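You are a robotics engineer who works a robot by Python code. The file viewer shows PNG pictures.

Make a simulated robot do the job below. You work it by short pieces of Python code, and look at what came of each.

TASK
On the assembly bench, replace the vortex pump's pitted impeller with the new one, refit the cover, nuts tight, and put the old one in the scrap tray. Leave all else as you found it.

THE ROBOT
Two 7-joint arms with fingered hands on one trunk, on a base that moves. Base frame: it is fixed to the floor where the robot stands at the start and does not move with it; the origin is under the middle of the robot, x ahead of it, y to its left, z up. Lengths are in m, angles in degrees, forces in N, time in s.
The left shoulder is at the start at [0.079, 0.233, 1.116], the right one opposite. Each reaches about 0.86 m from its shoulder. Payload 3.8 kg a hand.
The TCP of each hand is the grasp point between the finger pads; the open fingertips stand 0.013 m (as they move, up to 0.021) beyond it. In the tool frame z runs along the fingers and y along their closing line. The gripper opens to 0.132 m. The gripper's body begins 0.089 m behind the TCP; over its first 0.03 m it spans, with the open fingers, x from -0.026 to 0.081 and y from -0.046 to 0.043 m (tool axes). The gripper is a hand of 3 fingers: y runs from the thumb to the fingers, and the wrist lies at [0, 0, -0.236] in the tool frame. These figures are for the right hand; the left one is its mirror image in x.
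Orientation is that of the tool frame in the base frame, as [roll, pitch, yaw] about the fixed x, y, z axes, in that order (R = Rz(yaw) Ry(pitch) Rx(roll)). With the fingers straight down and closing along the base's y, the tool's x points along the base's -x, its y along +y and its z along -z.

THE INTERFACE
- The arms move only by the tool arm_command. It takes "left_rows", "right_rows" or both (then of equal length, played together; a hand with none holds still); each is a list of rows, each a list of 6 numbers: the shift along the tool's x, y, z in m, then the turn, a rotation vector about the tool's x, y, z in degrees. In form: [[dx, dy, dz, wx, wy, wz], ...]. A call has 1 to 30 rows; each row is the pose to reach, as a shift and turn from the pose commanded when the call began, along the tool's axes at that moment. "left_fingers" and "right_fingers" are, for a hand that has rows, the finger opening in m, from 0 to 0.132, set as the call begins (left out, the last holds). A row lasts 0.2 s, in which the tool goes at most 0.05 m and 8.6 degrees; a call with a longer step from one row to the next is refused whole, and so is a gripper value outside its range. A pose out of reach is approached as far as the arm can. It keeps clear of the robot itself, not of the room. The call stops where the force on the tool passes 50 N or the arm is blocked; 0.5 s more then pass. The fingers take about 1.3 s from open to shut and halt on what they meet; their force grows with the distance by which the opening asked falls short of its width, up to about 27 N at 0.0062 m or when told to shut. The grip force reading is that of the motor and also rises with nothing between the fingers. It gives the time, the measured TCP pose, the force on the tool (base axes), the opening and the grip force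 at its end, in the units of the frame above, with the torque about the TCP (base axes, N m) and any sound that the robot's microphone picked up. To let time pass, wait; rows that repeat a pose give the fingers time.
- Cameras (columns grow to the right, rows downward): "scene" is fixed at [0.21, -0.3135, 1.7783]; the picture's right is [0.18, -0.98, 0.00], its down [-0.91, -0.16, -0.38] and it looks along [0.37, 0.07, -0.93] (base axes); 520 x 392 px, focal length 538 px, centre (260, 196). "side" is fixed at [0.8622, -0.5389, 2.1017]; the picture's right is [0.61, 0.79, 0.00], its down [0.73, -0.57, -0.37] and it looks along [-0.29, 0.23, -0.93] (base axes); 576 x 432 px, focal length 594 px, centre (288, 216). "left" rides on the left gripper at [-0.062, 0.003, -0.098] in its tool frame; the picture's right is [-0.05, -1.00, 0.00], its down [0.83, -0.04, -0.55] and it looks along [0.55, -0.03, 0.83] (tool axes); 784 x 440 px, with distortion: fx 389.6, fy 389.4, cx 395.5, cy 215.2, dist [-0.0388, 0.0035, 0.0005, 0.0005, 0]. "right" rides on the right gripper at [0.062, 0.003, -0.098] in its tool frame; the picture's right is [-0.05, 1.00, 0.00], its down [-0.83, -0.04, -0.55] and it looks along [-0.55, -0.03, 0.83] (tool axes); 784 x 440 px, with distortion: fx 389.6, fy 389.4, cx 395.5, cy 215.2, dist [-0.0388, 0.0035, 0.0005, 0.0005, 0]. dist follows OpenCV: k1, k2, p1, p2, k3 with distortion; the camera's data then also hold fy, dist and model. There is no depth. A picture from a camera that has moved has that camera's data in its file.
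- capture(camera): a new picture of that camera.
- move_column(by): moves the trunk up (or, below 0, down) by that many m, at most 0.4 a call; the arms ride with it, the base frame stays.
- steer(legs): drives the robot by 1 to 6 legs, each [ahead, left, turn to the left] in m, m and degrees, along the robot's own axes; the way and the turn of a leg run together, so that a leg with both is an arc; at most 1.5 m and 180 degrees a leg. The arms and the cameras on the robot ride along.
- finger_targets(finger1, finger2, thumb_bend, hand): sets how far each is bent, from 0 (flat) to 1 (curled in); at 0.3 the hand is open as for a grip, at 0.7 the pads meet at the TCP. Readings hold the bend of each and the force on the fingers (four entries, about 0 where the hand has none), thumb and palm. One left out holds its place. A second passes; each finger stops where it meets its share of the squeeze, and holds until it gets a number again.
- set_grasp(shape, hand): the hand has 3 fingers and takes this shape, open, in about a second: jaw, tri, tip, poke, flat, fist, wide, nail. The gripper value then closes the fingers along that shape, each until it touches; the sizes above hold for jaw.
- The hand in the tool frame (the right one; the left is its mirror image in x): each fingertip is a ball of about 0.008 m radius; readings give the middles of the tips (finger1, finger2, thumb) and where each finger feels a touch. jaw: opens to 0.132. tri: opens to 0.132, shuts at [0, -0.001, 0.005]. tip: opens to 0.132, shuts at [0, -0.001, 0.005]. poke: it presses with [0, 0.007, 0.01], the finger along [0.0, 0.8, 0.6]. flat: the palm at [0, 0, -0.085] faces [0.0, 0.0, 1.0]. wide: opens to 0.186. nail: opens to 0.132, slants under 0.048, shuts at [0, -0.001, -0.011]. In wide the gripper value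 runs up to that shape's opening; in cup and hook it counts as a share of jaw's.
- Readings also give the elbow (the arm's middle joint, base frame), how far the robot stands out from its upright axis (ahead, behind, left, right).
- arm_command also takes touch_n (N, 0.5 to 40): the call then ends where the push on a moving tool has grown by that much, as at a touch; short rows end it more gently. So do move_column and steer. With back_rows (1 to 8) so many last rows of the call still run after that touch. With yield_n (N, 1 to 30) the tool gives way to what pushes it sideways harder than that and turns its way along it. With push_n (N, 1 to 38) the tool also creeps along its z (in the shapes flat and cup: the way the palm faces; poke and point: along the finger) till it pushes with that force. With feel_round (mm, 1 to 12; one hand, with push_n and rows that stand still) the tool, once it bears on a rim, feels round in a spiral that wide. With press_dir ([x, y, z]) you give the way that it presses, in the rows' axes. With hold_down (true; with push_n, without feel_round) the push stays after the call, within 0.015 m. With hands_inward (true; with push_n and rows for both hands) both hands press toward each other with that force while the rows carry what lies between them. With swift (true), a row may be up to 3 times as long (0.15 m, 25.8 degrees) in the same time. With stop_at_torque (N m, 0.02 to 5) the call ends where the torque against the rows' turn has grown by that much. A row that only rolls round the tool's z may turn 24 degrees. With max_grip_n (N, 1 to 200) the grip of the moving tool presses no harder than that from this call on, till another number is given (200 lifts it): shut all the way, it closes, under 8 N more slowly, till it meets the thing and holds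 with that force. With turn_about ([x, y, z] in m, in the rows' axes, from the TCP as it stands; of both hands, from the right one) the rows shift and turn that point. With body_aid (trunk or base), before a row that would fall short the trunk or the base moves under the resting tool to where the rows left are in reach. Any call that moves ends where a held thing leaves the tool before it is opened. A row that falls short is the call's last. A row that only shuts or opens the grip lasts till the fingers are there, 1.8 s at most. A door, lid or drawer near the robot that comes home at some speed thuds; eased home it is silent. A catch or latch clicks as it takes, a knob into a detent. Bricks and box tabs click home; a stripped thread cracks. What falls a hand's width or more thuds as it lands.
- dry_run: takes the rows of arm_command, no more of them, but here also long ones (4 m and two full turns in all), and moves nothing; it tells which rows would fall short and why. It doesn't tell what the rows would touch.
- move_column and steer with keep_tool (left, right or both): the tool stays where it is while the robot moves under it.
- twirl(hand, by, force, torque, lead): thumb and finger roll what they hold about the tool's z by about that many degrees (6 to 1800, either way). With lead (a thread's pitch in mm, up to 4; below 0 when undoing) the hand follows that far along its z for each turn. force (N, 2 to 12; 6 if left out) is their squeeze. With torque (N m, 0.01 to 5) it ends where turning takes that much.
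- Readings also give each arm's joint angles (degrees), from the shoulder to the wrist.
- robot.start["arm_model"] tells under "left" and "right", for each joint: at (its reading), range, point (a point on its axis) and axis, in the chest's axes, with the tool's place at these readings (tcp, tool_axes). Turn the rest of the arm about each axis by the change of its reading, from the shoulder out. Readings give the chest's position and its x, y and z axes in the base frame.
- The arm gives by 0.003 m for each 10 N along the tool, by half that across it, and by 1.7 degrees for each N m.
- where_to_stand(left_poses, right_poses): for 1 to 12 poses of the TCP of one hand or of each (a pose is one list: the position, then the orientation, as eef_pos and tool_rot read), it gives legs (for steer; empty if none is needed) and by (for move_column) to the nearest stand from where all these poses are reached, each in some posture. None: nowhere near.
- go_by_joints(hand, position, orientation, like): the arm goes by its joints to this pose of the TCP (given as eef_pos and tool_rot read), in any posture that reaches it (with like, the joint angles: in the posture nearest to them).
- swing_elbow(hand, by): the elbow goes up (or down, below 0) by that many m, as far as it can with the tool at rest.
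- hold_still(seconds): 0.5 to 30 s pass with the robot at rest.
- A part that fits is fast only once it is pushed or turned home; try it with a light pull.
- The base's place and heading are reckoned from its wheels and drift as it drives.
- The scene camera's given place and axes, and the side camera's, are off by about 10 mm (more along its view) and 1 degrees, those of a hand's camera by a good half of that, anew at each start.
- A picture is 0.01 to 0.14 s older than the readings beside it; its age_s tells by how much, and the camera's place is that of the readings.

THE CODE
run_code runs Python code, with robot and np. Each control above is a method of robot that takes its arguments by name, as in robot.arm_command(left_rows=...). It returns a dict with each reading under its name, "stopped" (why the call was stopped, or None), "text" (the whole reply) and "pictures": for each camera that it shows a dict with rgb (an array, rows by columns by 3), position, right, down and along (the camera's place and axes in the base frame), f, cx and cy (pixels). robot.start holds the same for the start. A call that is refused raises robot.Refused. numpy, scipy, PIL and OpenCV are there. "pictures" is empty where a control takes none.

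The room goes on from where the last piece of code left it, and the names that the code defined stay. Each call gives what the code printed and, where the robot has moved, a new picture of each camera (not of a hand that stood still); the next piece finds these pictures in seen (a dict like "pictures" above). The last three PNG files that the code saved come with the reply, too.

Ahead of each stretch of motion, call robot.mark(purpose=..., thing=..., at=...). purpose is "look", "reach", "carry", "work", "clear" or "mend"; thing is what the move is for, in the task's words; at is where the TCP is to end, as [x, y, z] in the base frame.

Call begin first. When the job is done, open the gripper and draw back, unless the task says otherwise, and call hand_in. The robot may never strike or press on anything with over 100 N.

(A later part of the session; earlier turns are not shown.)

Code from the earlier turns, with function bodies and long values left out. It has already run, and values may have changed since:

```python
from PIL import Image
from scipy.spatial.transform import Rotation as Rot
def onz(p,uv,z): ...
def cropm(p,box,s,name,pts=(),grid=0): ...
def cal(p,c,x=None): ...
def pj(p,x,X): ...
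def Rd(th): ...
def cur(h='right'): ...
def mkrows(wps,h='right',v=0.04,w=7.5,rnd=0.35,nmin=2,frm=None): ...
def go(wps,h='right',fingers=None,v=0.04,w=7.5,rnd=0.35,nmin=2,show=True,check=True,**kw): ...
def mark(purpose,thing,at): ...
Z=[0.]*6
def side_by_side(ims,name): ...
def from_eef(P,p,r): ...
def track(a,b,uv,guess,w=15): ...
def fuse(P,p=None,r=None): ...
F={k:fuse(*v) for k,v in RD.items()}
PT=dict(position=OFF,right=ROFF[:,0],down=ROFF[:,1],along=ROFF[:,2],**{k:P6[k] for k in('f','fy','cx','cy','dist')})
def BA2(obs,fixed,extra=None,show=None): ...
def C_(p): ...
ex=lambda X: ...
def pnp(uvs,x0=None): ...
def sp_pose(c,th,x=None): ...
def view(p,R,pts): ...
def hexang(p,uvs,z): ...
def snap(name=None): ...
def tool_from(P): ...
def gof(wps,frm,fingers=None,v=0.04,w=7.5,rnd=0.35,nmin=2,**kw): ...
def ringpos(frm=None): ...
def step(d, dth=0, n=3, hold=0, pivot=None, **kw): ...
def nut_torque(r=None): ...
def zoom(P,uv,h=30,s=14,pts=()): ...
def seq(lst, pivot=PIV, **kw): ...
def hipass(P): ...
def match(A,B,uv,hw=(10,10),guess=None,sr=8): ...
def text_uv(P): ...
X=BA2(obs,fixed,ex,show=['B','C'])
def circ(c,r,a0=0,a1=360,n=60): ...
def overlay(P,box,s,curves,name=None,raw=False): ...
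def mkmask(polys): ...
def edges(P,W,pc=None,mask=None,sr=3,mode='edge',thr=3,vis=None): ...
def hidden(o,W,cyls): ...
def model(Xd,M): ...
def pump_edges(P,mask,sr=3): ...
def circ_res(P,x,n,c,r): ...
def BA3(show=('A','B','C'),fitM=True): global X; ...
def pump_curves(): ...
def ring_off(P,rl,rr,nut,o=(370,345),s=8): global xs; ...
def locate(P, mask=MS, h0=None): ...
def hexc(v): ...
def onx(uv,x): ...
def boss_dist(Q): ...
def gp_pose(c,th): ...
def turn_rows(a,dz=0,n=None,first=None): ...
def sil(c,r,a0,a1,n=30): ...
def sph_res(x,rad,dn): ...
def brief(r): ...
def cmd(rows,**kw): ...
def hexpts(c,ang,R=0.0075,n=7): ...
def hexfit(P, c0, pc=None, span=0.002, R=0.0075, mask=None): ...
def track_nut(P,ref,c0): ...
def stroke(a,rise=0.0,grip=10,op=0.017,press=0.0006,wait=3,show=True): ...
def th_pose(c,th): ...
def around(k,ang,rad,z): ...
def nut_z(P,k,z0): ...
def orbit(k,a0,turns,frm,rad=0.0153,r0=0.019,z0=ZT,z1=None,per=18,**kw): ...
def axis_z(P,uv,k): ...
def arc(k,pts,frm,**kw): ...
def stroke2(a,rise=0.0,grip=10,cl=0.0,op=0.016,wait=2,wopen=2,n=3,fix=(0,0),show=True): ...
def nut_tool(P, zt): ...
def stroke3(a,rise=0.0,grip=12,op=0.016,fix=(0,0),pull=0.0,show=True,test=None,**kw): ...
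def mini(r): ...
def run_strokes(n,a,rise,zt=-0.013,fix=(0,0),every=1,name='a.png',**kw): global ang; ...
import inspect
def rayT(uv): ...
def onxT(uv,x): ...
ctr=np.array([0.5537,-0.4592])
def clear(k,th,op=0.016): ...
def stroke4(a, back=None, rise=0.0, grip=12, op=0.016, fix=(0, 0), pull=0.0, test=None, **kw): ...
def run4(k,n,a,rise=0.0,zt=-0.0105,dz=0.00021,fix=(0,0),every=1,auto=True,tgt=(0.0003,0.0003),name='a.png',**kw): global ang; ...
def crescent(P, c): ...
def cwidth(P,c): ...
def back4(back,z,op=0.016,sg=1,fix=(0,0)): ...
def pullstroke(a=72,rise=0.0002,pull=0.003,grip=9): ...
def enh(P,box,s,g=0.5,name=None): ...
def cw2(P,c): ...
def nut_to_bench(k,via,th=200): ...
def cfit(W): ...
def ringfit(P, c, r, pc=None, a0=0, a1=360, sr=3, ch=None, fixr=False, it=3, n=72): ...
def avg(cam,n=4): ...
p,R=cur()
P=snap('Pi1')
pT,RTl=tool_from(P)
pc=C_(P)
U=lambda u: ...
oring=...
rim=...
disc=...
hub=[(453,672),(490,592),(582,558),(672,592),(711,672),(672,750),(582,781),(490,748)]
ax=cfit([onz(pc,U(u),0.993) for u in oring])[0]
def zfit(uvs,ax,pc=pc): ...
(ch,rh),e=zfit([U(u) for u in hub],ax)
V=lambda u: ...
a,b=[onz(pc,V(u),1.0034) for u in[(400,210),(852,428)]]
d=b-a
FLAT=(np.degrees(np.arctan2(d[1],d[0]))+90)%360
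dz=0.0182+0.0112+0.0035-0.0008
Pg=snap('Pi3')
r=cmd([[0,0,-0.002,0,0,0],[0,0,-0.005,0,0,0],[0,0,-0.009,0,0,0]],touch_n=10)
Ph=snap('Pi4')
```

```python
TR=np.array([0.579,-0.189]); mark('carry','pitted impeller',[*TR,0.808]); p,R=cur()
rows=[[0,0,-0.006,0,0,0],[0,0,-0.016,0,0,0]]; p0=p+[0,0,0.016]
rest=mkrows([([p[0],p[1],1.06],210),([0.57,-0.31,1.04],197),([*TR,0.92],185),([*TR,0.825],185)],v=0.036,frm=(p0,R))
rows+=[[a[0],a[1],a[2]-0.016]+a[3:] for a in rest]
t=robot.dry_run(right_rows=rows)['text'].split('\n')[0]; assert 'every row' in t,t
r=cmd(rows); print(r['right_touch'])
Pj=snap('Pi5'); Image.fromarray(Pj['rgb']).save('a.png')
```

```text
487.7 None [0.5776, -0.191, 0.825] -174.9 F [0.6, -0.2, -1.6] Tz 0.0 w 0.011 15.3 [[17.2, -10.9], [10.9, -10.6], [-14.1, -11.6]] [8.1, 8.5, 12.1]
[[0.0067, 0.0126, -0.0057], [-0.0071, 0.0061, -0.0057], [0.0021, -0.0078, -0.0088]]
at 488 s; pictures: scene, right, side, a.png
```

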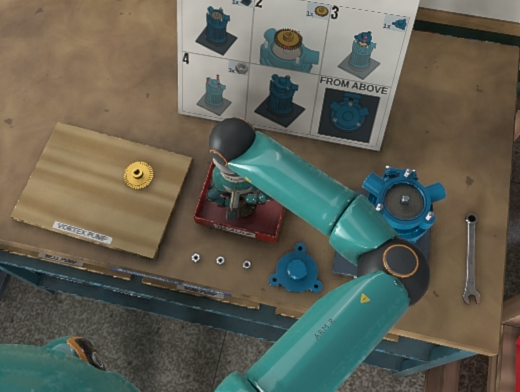

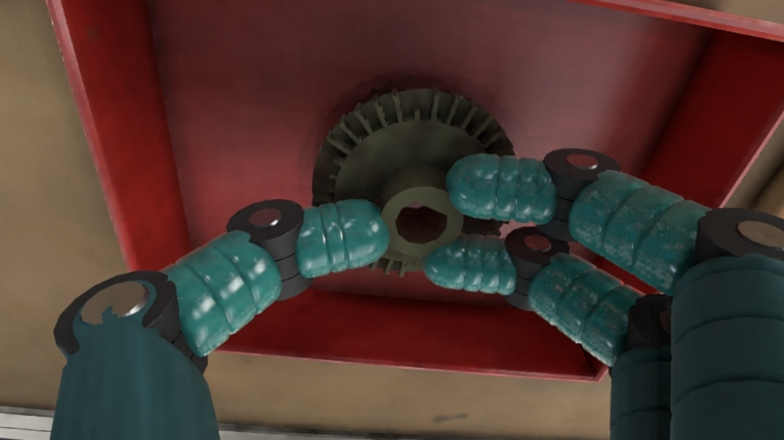

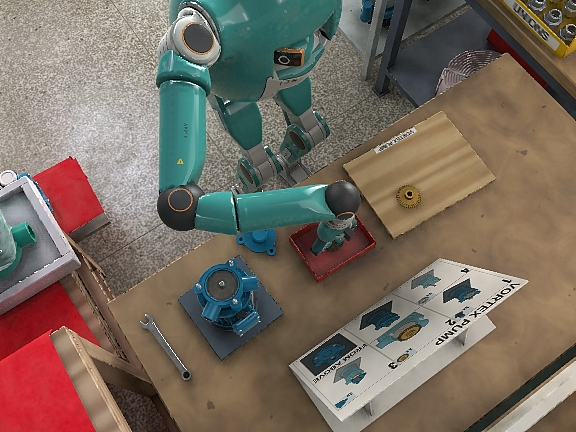

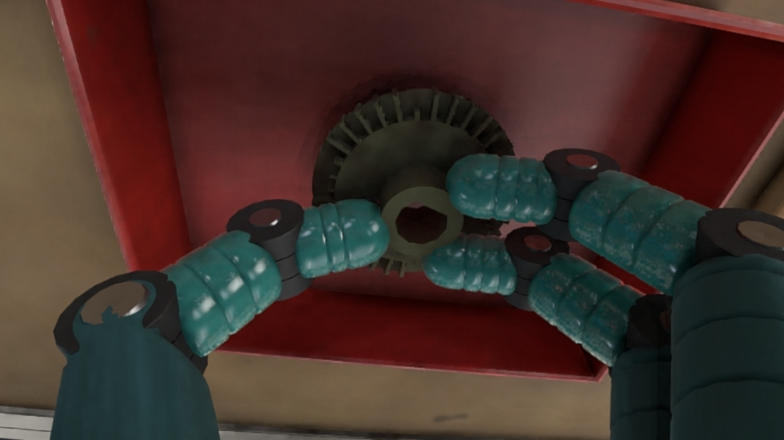

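```python
r=cmd([[0,0,0.005*i,0,0,0] for i in range(1,6)],touch_n=3.0); print(r['right_touch'])
mark('clear','pitted impeller',[*TR,0.88])
r=cmd([Z],right_fingers=0.032)
Pk=snap('Pi6')
S1=avg('scene',6); S2=avg('side',6); F['S3']=S1;F['S4']=S2
side_by_side([enh(S1,(380,175,430,225),14,0.8),enh(S2,(197,260,247,310),14,0.8)],'a.png')
side_by_side([cropm(S1,(126,161,150,185),28,None),cropm(S2,(397,182,421,206),28,None)],'b.png')
print(list(F.keys()))
```

```text
489.2 stopped in row 5 (right hand): the force on the tool changed by as much as was asked; the commanded pose now lies on the row's line, as far along as the tool got [0.5786, -0.189, 0.8088] -174.9 F [-0.3, 0.2, -0.7] Tz 0.01 w 0.0111 14.7 [[18.1, -11.6], [9.5, -11.2], [-14.1, -11.6]] [9.6, 8.6, 12.6]
[[0.0073, 0.012, -0.0059], [-0.0072, 0.0044, -0.0079], [0.0021, -0.0069, -0.0085]]
490.6 None [0.5787, -0.189, 0.809] -174.9 F [0.0, -0.6, -0.3] Tz 0.0 w 0.0307 0.0 [[24.4, -10.9], [24.2, -10.5], [-24.7, -11.6]] [0.0, 0.0, 0.0]
['P0', 'P1', 'P2', 'P3b', 'P4', 'P5', 'P6', 'P7', 'P8', 'P9', 'P10', 'P11', 'P12', 'P13', 'P14', 'P15', 'P16', 'P17', 'P18', 'P19', 'P20', 'P21', 'P22', 'P23', 'P24', 'P25', 'P26', 'P27', 'P28', 'P29', 'P30', 'P31', 'P32', 'P33', 'P34', 'P35', 'P36', 'P37', 'P38', 'P39', 'P40', 'P41', 'Pa', 'Pb', 'Pg', 'Ph', 'Pi', 'Pj', 'Pk', 'Pl', 'Pm', 'Pn', 'benchB', 'benchA', 'Pc1', 'Pc2', 'Pc3', 'Pc4', 'Pc5', 'Pc6', 'Pc7', 'S1', 'S2', 'Pi1', 'Pi2', 'Pi3', 'Pi4', 'Pi5', 'Pi6', 'S3', 'S4']
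at 491 s; pictures: scene, right, side, a.png, b.png
```

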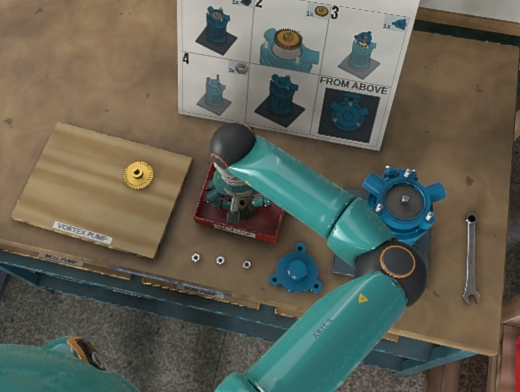

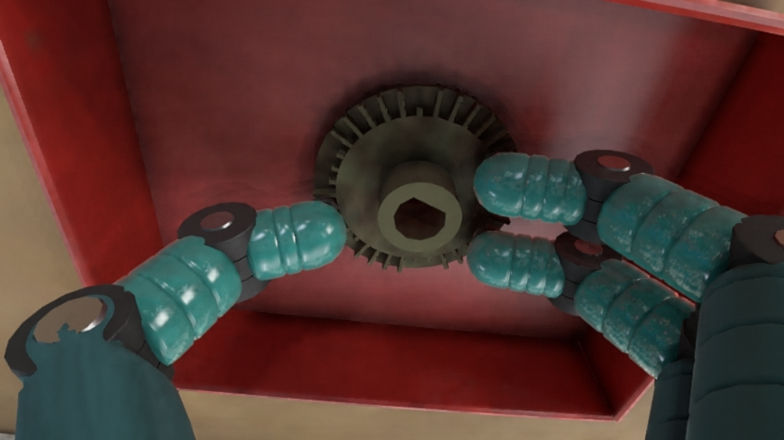

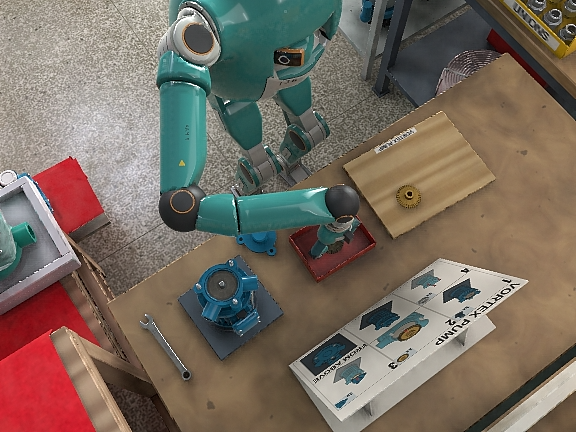

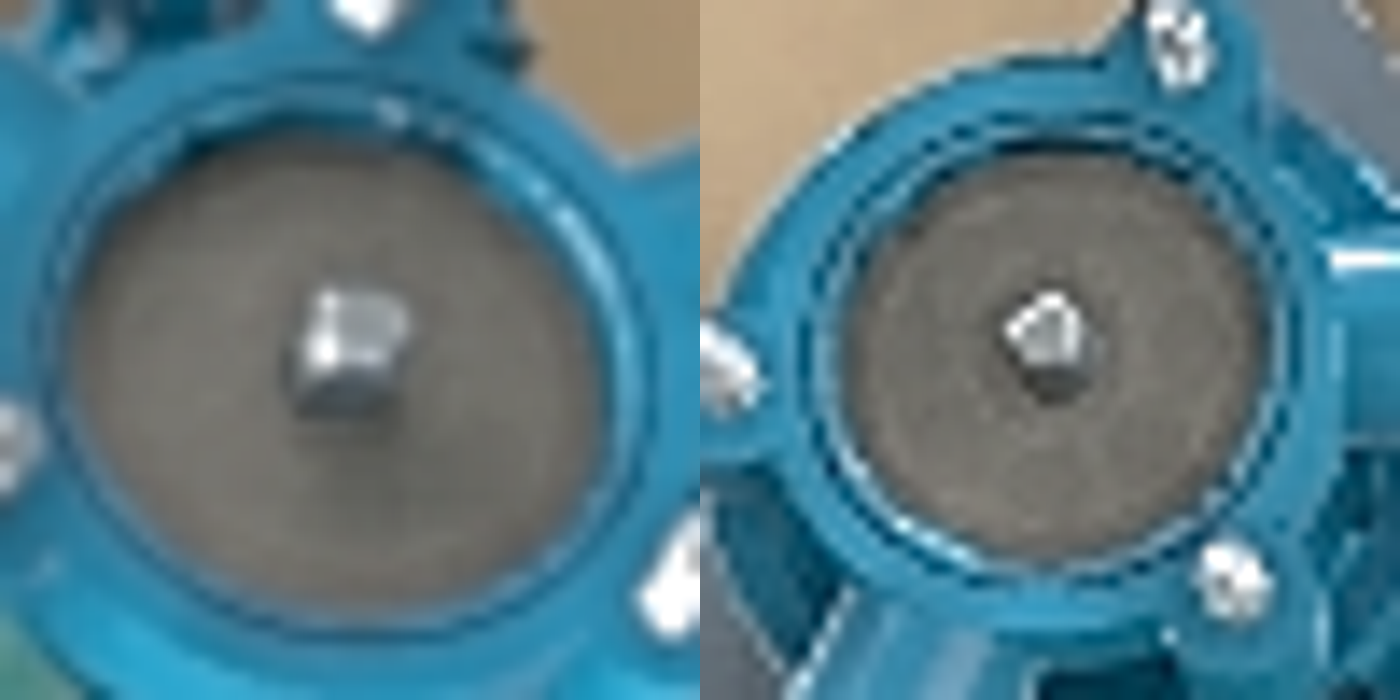

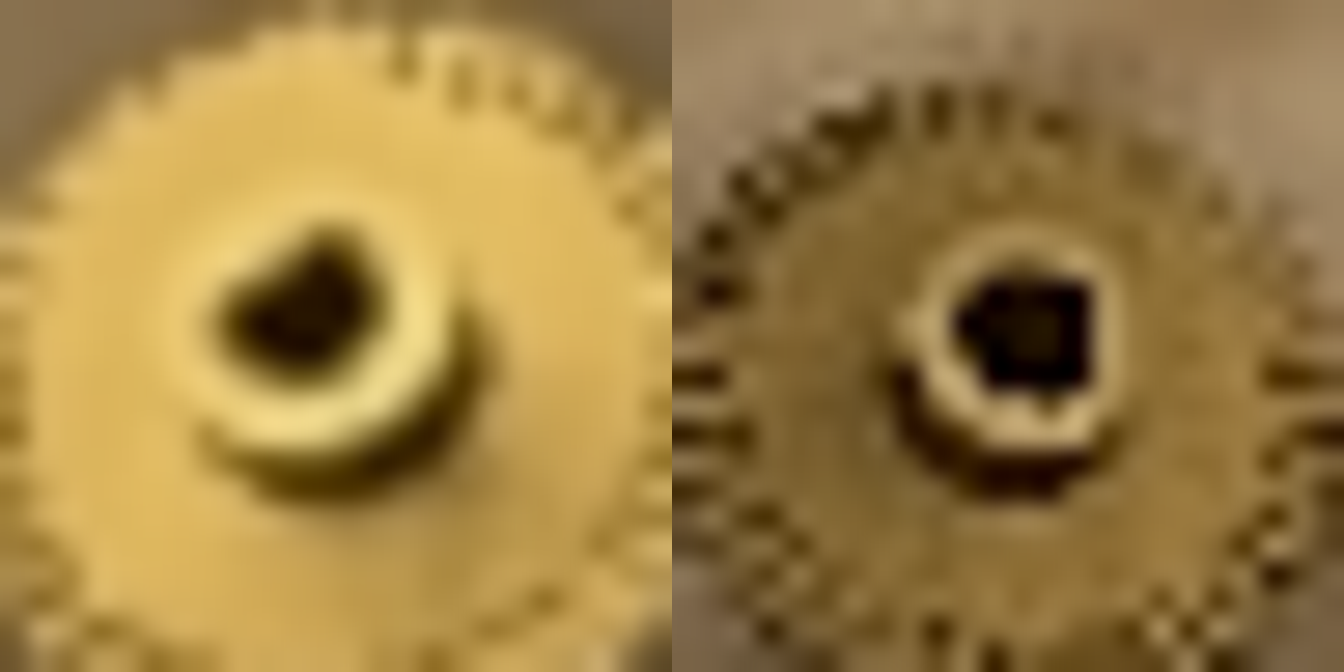

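```python
ims=[];L=[]
for k,P in F.items():
    if P['rgb'].shape[1]!=784: continue
    pc=C_(P); v=X['imp']-pc['position']
    if v@pc['along']<0.05: continue
    uv=pj(pc,np.zeros(6),X['imp'][None])[0]
    if 30<uv[0]<754 and 30<uv[1]<410 and np.linalg.norm(v)<0.42: L.append((np.linalg.norm(v),k,uv))
L.sort(); print([(round(a,3),k,np.round(uv)) for a,k,uv in L])
side_by_side([zoom(F[k],uv,24,9) for a,k,uv in L[:4]],'a.png')
```

```text
[(np.float64(0.188), 'P5', array([ 40., 404.])), (np.float64(0.188), 'P4', array([ 46., 403.])), (np.float64(0.201), 'P3b', array([ 99., 330.])), (np.float64(0.202), 'P6', array([ 96., 331.])), (np.float64(0.235), 'P2', array([168., 235.]))]
origin 16 380 scale 9
origin 22 379 scale 9
origin 75 306 scale 9
origin 72 307 scale 9
at 491 s; pictures: a.png
```

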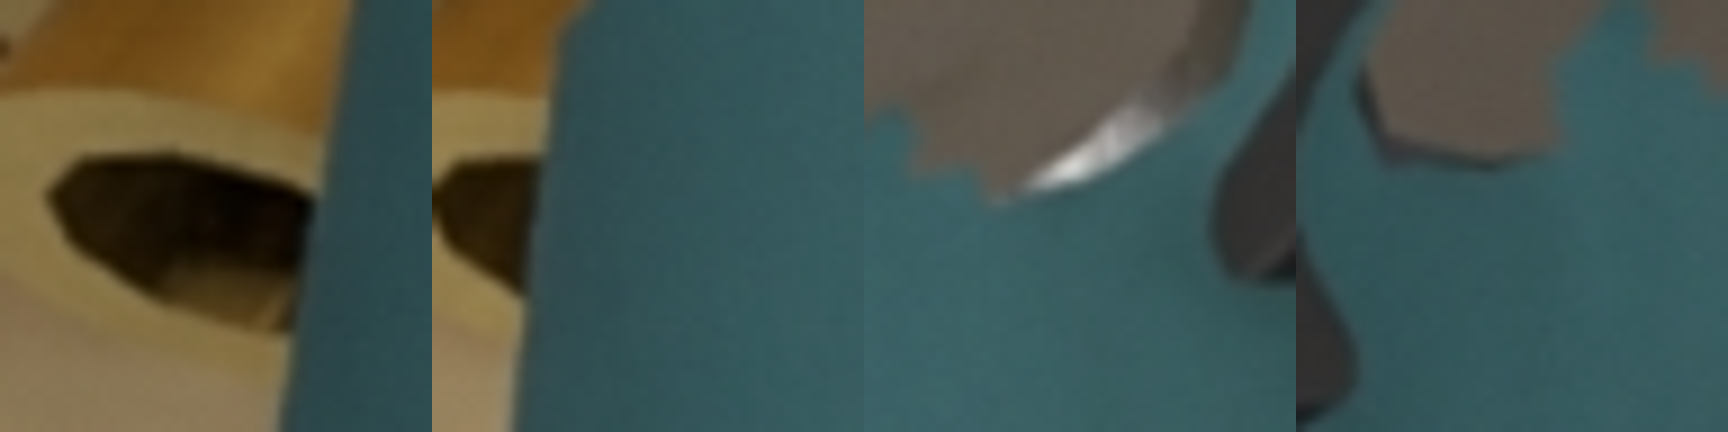

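```python
zoom(F['P2'],(168,235),24,16).save('a.png')
S=cal(F['S3'],'scene'); a,b=[onz(S,np.array([126,161])+np.array(u)/28,0.832) for u in[(218,308),(338,226)]]; d=b-a; print('scene flat normal',(np.degrees(np.arctan2(d[1],d[0]))+90)%360)
for thp in(368,292):
    th=thp-(180-47)
    wps=[([*TR,0.89],185),([0.60,0.026,0.89],th),([0.6008,0.026,0.817],th),([0.60,0.0,0.95],th+10),([0.56,-0.3,1.06],(th+thp)/2+20),([*ctr,1.05],thp),([*ctr,0.989],thp)]
    rows=mkrows(wps,v=0.06,w=15); print(thp,th,len(rows),robot.dry_run(right_rows=rows)['text'][:600])
```

```text
origin 144 211 scale 16
scene flat normal 47.708451667928294
368 235 19 every row is in reach
right fingertips at the last pose, as now bent (base frame): [[0.567, -0.482, 0.998], [0.543, -0.486, 0.998], [0.548, -0.436, 0.999]]
292 159 19 every row is in reach
right fingertips at the last pose, as now bent (base frame): [[0.534, -0.48, 0.998], [0.525, -0.458, 0.998], [0.575, -0.451, 0.999]]
at 491 s; pictures: scene, side, a.png
```

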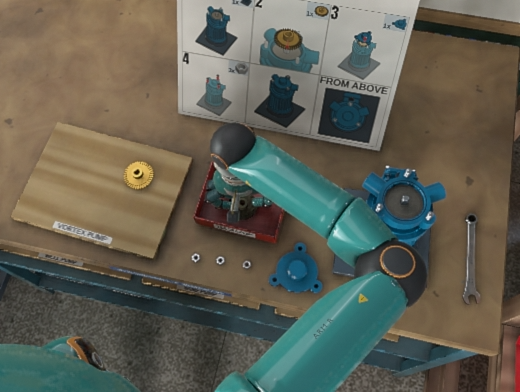

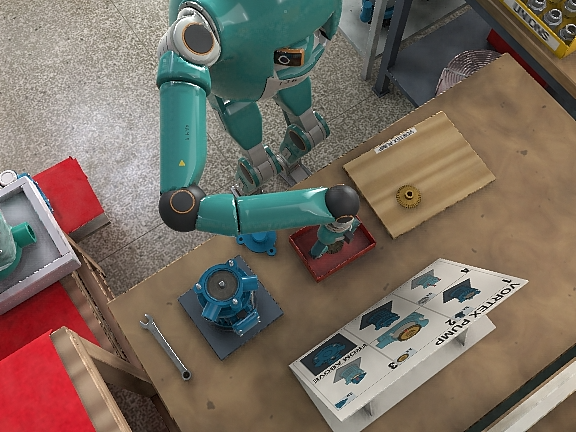

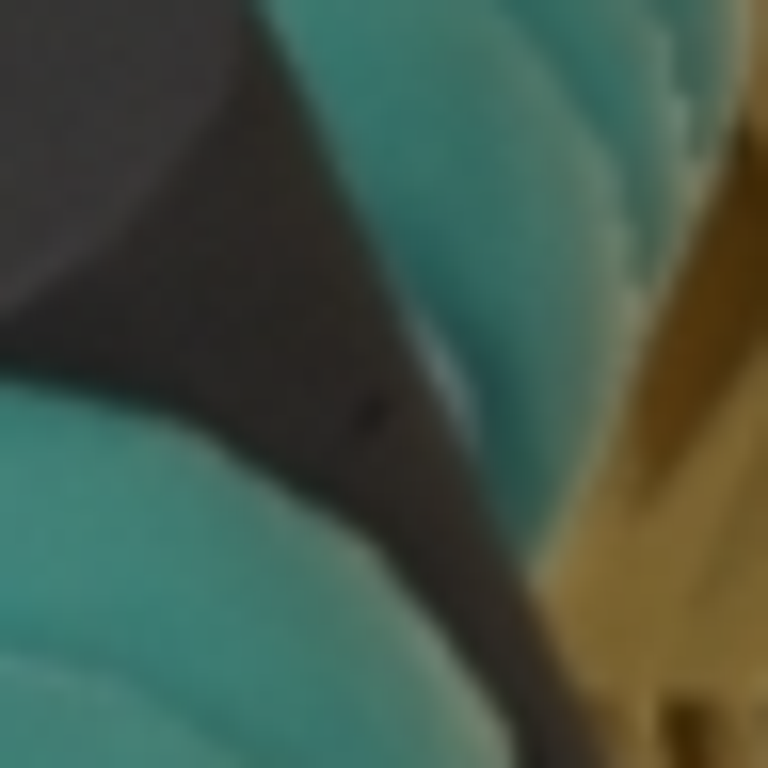

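```python
mark('reach','new impeller',[0.6008,0.026,0.818]); p,R=cur()
r=go([([p[0],p[1],0.885],186),([0.599,0.02,0.885],232),([0.6008,0.026,0.845],236)],v=0.045)
P=snap('Pn1'); pT,RTl=tool_from(P); print(pT,r['right_joint angles']); cropm(P,(300,70,510,260),5,'a.png')
```

```text
t 492.9 stop None | eef_pos=[0.5966, 0.0273, 0.8451] tool_rot=[-180.0, 0.2, -124.1] wrist_force=[0.4, -0.1, -0.5] ft_torque=[0.0, 0.02, -0.02] grip_width=0.0307 grasp_force=0.1
    right joints allow a turn about the tool's z of: [70.0, -270.0]
[0.5975 0.0257 0.8446] [100.0, 28.2, -69.0, 80.1, -99.0, 91.0, 106.4]
at 493 s; pictures: scene, right, side, a.png
```

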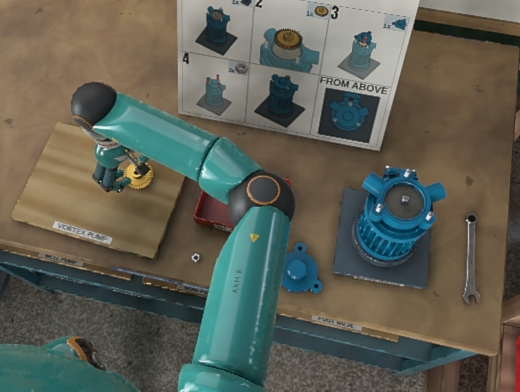

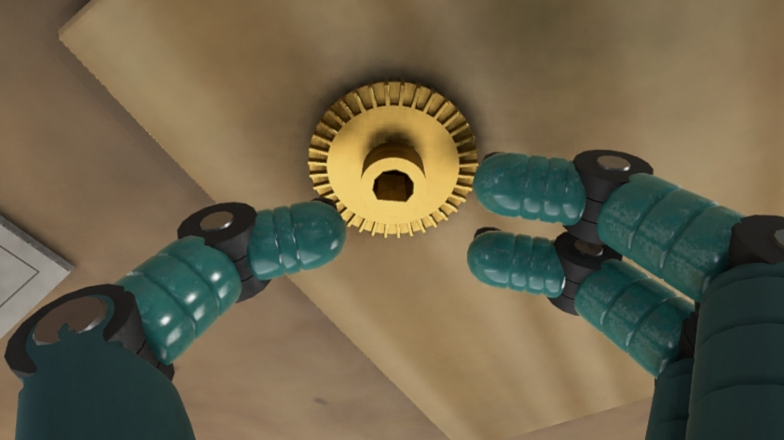

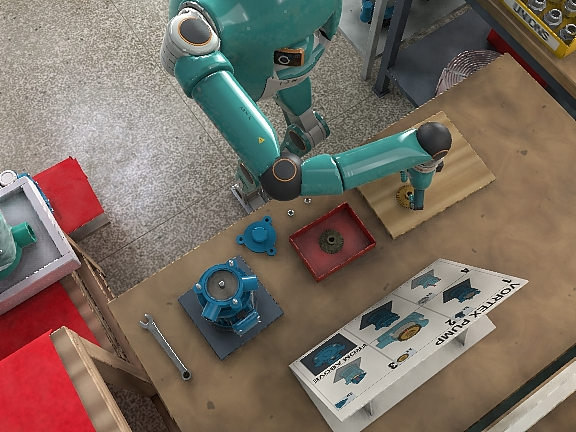

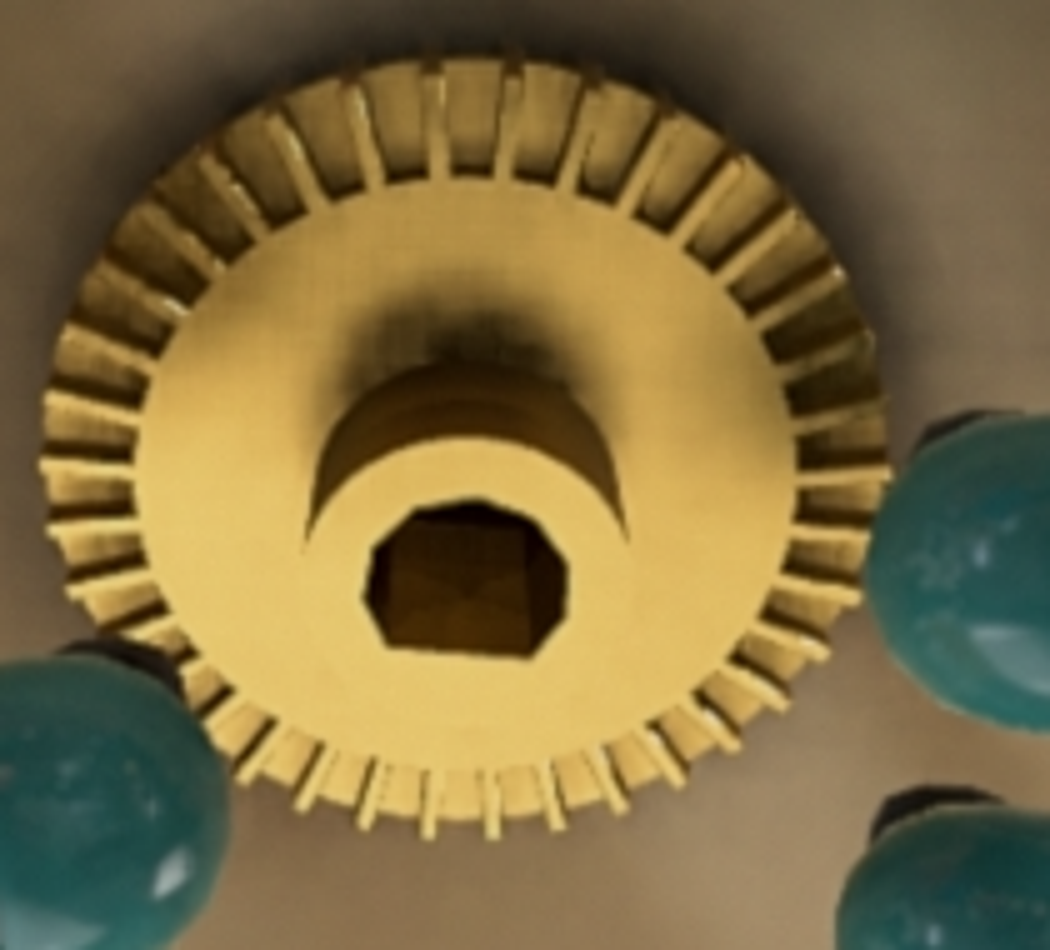

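```python
pc=C_(P); U=lambda u:np.array([300,70])+np.array(u)/5
disc=[(135,470),(160,355),(270,230),(400,182),(470,177),(600,200),(740,300),(795,430),(785,565),(715,675),(600,748),(460,770),(300,732),(175,620)]
bore=[(387,646),(532,660),(566,612),(568,560),(535,516),(477,498),(415,508),(372,545),(362,597)]
cd,rd=cfit([onz(pc,U(u),0.821) for u in disc]); cd,rd,n=ringfit(P,cd,rd,sr=2); print(cd,rd,n)
co,ro,n=ringfit(F['Pi1'],[0.5531,-0.4596,0.9922],0.0228,sr=2); print('old',co,ro,n)
for z in(0.8315,0.8322,0.833):
    W=[onz(pc,U(u),z) for u in bore]; c,rb=cfit(W); d=W[1]-W[0]; print(z,c,rb,(np.degrees(np.arctan2(d[1],d[0]))-90)%360,np.linalg.norm(d),RTl.T@(c-pT))
```

```text
[0.6013 0.024  0.821 ] 0.022466345394454388 53
old [ 0.5532 -0.4599  0.9922] 0.022636075185121392 48
0.8315 [0.6017 0.0247 0.8315] 0.006700686526813111 46.37528150053285 0.00949026398205651 [-0.0015 -0.0041  0.0131]
0.8322 [0.6015 0.0243 0.8322] 0.006657126906816074 46.375281500533475 0.009428569961343482 [-0.0011 -0.0041  0.0124]
0.833 [0.6012 0.024  0.833 ] 0.006607344483860776 46.37528150053325 0.009358062509099875 [-0.0006 -0.0041  0.0116]
at 493 s; pictures: none, as the robot has not moved
```

```python
r=cmd([[-0.001,-0.004,0.009,0,0,0],[-0.0014,-0.006,0.019,0,0,0],[-0.0014,-0.006,0.0245,0,0,0],[-0.0014,-0.006,0.0262,0,0,0]])
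P=snap('Pn2'); pT,RTl=tool_from(P); pt=cal(PT,'right')
def disc_tool(P,c0,r=0.02264,a0=-75,a1=75):
    # disc's top circle in the tool frame; depth from its known radius
    c=np.array(c0,float)
    for i in range(2):
        c2,r2,n=ringfit(P,c,r,pc=pt,sr=5 if i==0 else 2,a0=a0,a1=a1,n=50); o=pt['position']; c=o+(c2-o)*r/r2
    return c,n
print(pT); cropm(P,(300,70,530,290),5,'a.png')
```

```text
494.0 None [0.6062, 0.0236, 0.8203] -124.3 F [0.3, -0.7, -0.7] Tz 0.0 w 0.0307 0.1 [[24.4, -10.9], [24.2, -10.5], [-24.7, -11.6]] [0.0, 0.1, 0.1]
[0.6061 0.0227 0.82  ]
at 494 s; pictures: scene, right, side, a.png
```

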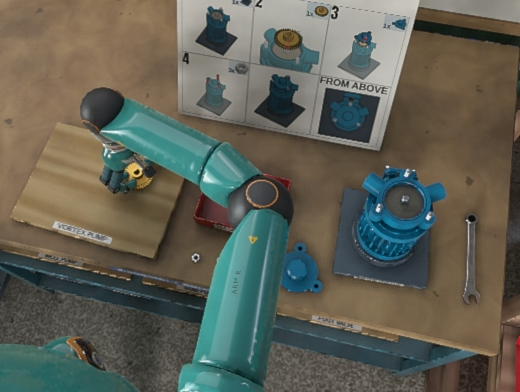

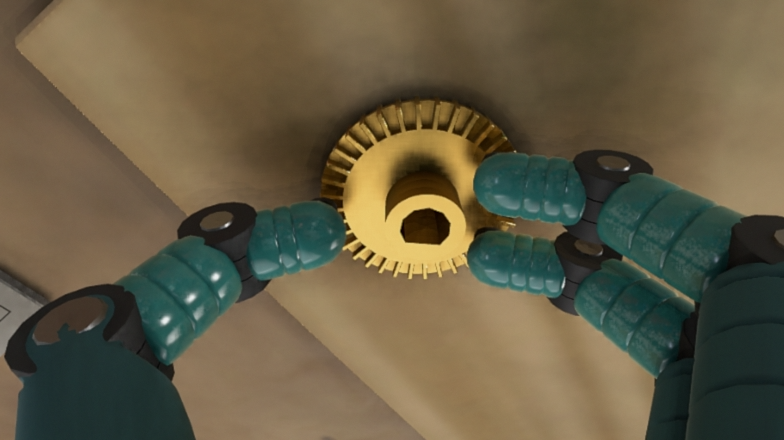

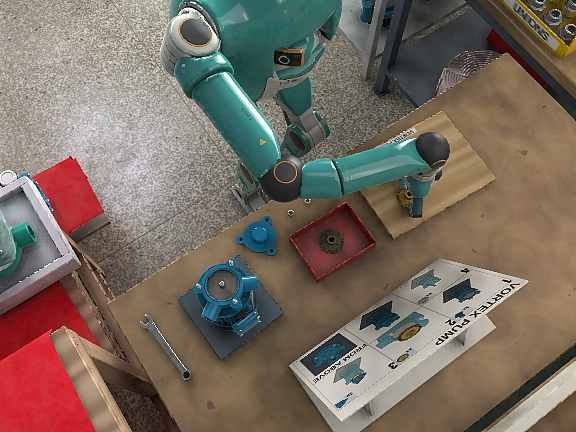

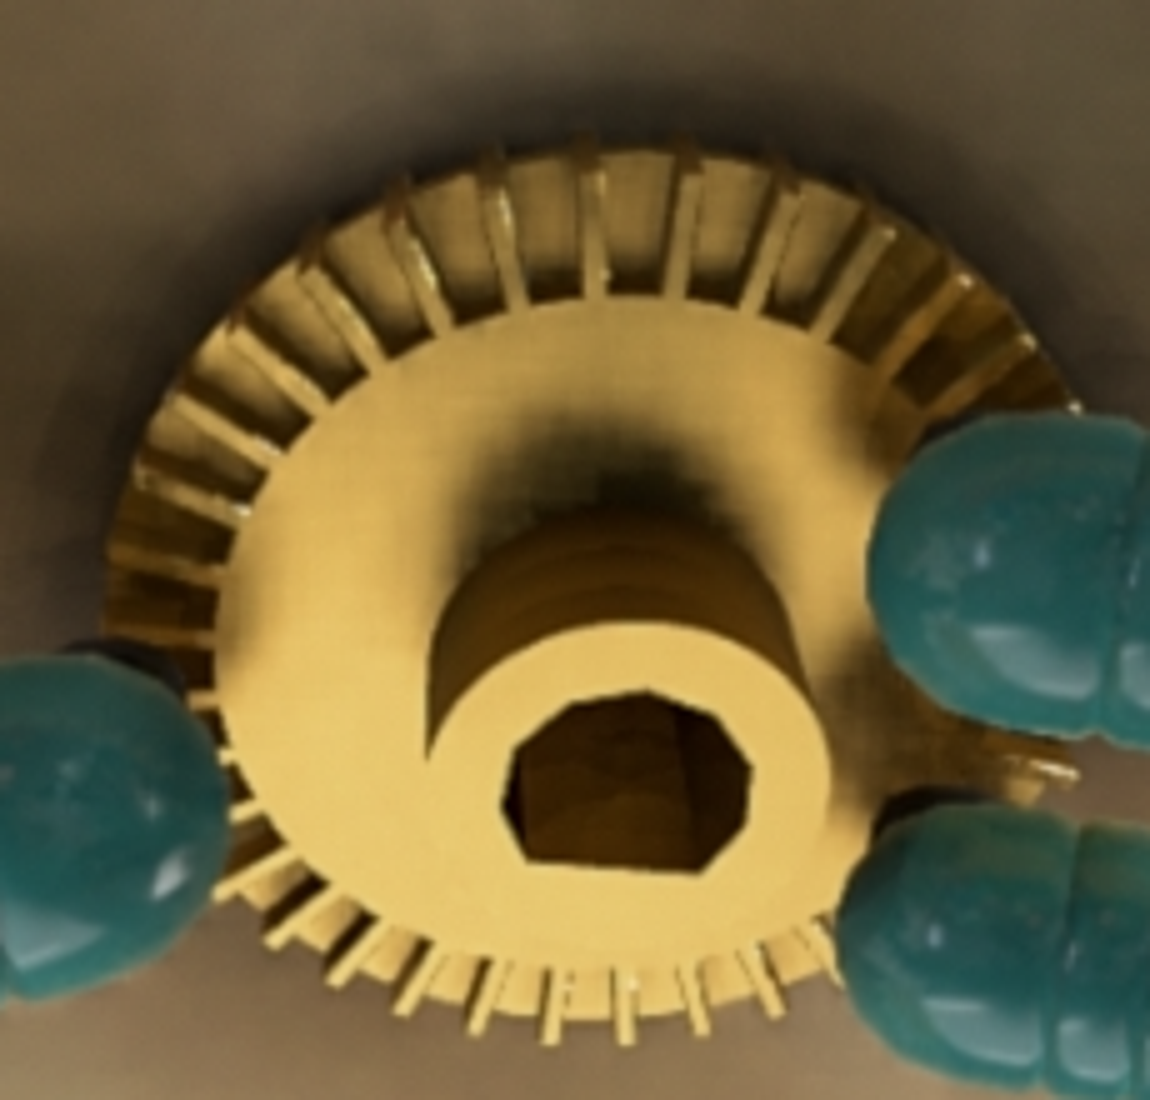

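```python
U=lambda u:np.array([300,70])+np.array(u)/5
disc=[(215,640),(250,500),(385,362),(480,315),(630,295),(790,320),(870,368),(830,912),(680,958),(530,960),(400,922),(270,808)]
def disc_from(uvs,r=0.02264,z0=-0.002):
    c,r2=cfit([onz(pt,u,z0) for u in uvs]); o=pt['position']; return o+(c-o)*r/r2
cdT=disc_from([U(u) for u in disc]); print(cdT)
bore=[(527,860),(700,875),(747,822),(753,765),(715,713),(648,688),(570,702),(512,750),(502,805)]
W=[onz(pt,U(u),cdT[2]-0.0113) for u in bore]; print(cfit(W))
```

```text
[ 0.0005  0.0043 -0.0001]
(array([-0.0004,  0.0044, -0.0114]), np.float64(0.006745677555504555))
at 494 s; pictures: none, as the robot has not moved
```

```python
r=cmd([[0,0.0012,0.0012,0,0,0],[0,0.0022,0.0022,0,0,0],[0,0.0022,0.0022,0,0,0],[0,0.0022,0.0022,0,0,0],[0,0.0022,0.0022,0,0,0],[0,0.0022,0.0022,0,0,0]],right_fingers=0.0,max_grip_n=14); print(r['right_touch'])
Pg=snap('Pn3')
mark('carry','new impeller',[*ctr,0.989])
r=cmd([[0,0,-0.005,0,0,0],[0,0,-0.014,0,0,0],[0,0,-0.026,0,0,0]]); print(r['right_touch'])
P=snap('Pn4'); cropm(P,(300,70,530,290),5,'a.png'); cropm(Pg,(300,70,530,290),3,'b.png')
```

```text
495.6 None [0.6025, 0.0239, 0.8174] -124.3 F [-0.5, -0.9, 1.6] Tz 0.0 w 0.013 10.0 [[11.8, -11.4], [14.6, -11.2], [-16.9, -13.7]] [4.4, 4.9, 7.5]
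[[0.0075, 0.0075, -0.0052], [-0.0071, 0.0079, -0.0059], [0.0006, -0.0102, -0.0117]]
496.6 None [0.604, 0.0236, 0.8436] -124.3 F [-1.1, 0.2, -0.7] Tz -0.01 w 0.0113 13.9 [[12.1, -10.8], [14.0, -10.4], [-16.3, -13.2]] [7.0, 7.1, 10.9]
[[0.0069, 0.0075, -0.0049], [-0.0073, 0.0089, -0.0057], [-0.001, -0.0105, -0.0093]]
at 497 s; pictures: scene, right, side, a.png, b.png
```

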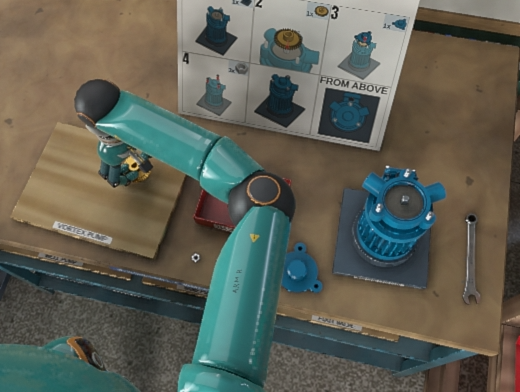

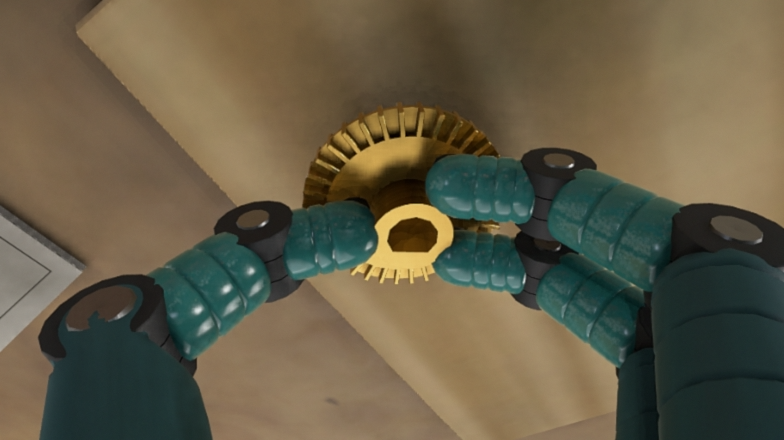

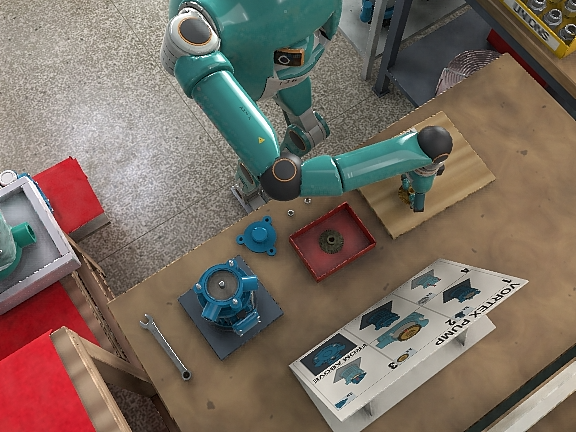

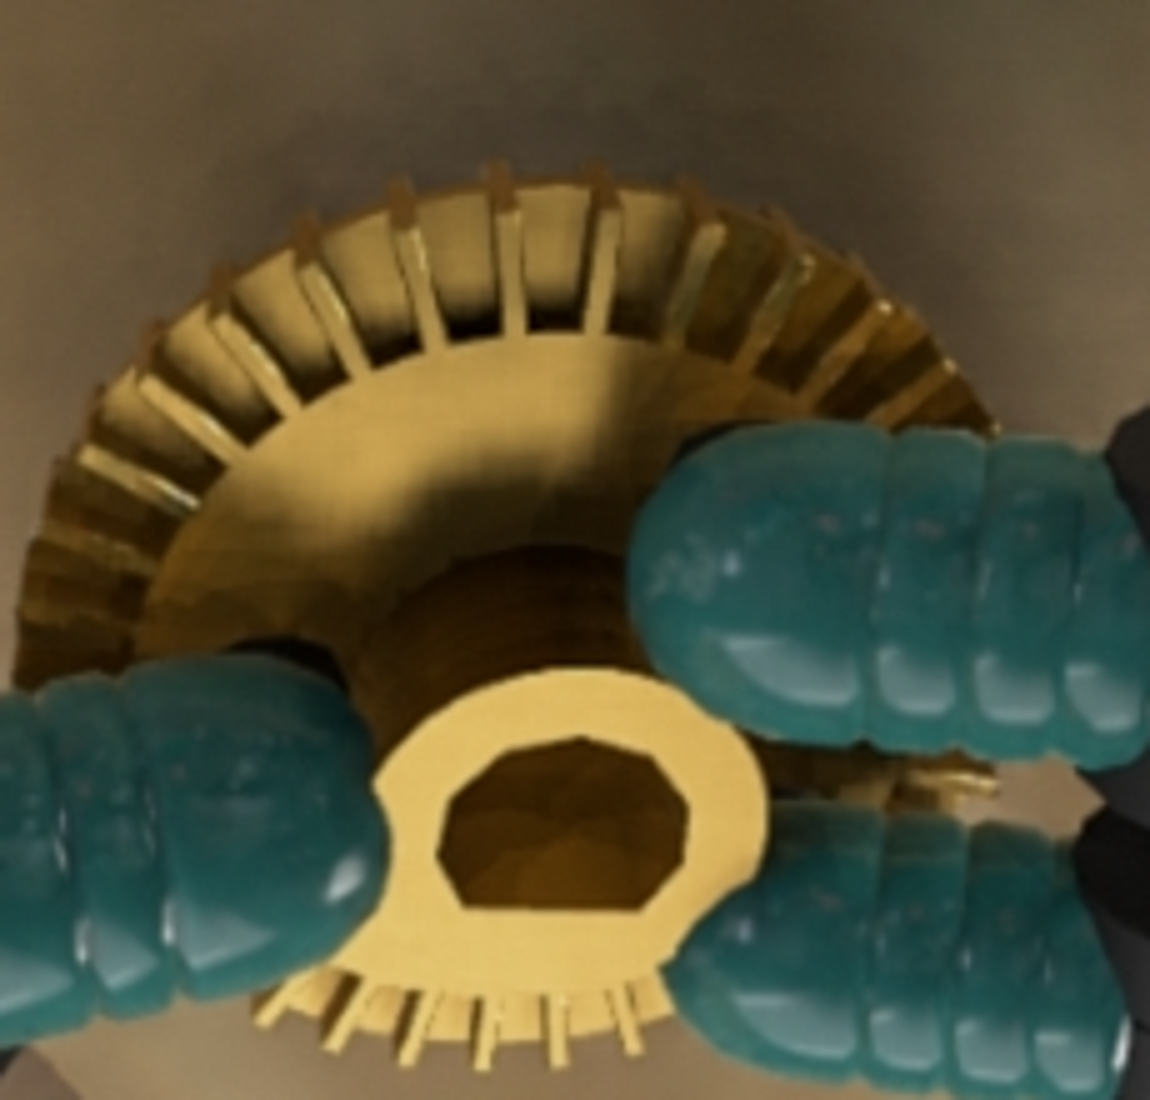

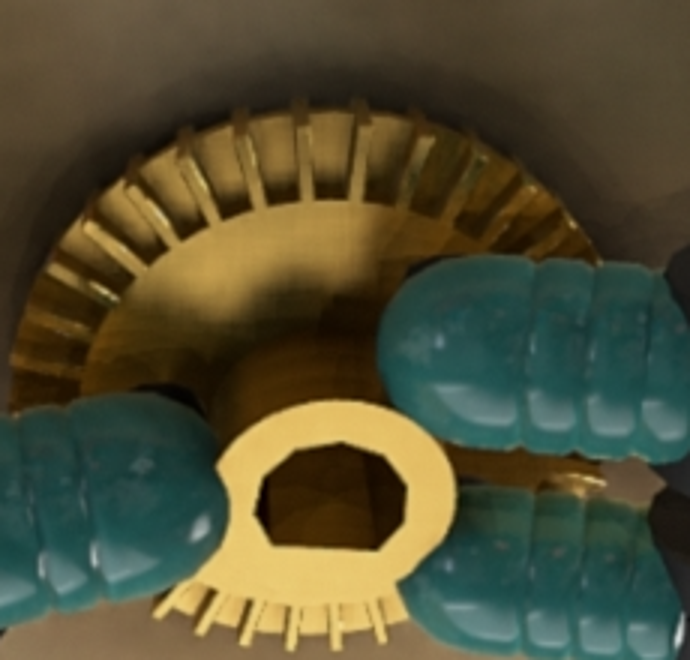

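```python
from scipy.optimize import least_squares
b2=[(527,860),(700,875),(747,822),(753,765),(715,713),(648,688),(570,702),(512,750),(502,805)]
d2=[(595,297),(675,296),(750,312),(820,335),(518,305),(445,332),(378,367),(322,410),(276,460),(243,516),(551,1045),(627,1046),(702,1035),(477,1035),(402,1015),(333,984),(1078,775)]
b4=[(463,909),(640,911),(685,865),(688,812),(650,758),(582,736),(505,752),(448,797),(437,852)]
d4=[(515,335),(595,333),(672,343),(742,365),(436,348),(360,375),(293,412),(238,458),(190,510),(483,1070),(560,1067),(634,1053),(408,1066),(332,1051),(260,1024),(997,787)]
d2=d2[:9]+d2[10:]
# model from the picture on the board (hub height chosen so that the bore is on the axis)
hh=min(np.arange(0.009,0.014,0.0001),key=lambda h:np.linalg.norm((cfit([onz(pt,U(u),cdT[2]-h) for u in b2])[0]-cdT)[:2])); print('hub height',hh)
IM=np.array([onz(pt,U(u),cdT[2]-hh) for u in b2]+[onz(pt,U(u),cdT[2]) for u in d2])-cdT
d=IM[1]-IM[0]; fa=np.degrees(np.arctan2(d[1],d[0]))+90; print('flat normal in the model (about tool z)',fa, 'radii',np.round(np.linalg.norm(IM[:,:2],axis=1)*1000,1))
def imp_pose(uvs,idx=None):
    Mx=IM if idx is None else IM[idx]
    f=lambda x:(pj(pt,np.zeros(6),Mx@Rot.from_rotvec(x[3:]).as_matrix().T+x[:3])-np.array(uvs)).ravel()
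    s=least_squares(f,np.zeros(6),x_scale=[1e-3]*3+[1e-2]*3,loss='soft_l1',f_scale=0.4); print('pos',np.round(s.x[:3]*1000,2),'rot',np.round(np.degrees(s.x[3:]),2),'rms',np.sqrt(np.mean(s.fun**2)).round(2)); return s.x
xi=imp_pose([U(u) for u in b4+d4]); UV4=np.array([U(u) for u in b4+d4])
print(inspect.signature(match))
```

```text
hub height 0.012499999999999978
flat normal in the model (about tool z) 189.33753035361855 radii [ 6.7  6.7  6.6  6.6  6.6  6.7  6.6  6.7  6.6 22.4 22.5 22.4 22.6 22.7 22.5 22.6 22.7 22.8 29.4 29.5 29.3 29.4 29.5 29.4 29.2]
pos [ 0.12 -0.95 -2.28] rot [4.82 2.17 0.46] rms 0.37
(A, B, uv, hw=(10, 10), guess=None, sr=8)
at 497 s; pictures: none, as the robot has not moved
```

```python
def hand_for(xi,pos,thI):
    Rt=Rd(thI)@Rot.from_rotvec(xi[3:]).as_matrix().T; return np.array(pos)-Rt@xi[:3],Rt
THI=179.5+fa; AX=np.array([0.5534,-0.4598])
pH,RH=hand_for(xi,[*AX,1.0205],THI); print(pH)
p,R=cur()
wps=[([p[0],p[1],0.92],242),([0.57,-0.27,1.05],305),(pH+[0,0,0.03],Rd(360)@Rd(THI).T@RH),(pH,RH)]
r=go(wps,v=0.034,w=7.0,rnd=0.45); print(r['right_touch'],r['right_joint angles'])
P=snap('Pn5'); pT,RTl=tool_from(P); print(pT); cropm(P,(240,0,580,310),3.6,'a.png')
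```

```text
[ 0.5534 -0.461   1.0183]
t 501.4 stop None | eef_pos=[0.5547, -0.461, 1.0175] tool_rot=[175.1, 2.1, 9.7] wrist_force=[-0.2, -0.3, -1.3] ft_torque=[-0.01, 0.02, 0.01] grip_width=0.011 grasp_force=13.6
    right joints allow a turn about the tool's z of: [250.0, -90.0]
[[0.0067, 0.0067, -0.0047], [-0.0069, 0.0083, -0.0063], [0.0003, -0.0109, -0.0107]] [90.9, 95.3, -55.0, 93.2, -82.2, 103.4, -77.6]
[ 0.5563 -0.4603  1.0177]
at 501 s; pictures: scene, right, side, a.png
```

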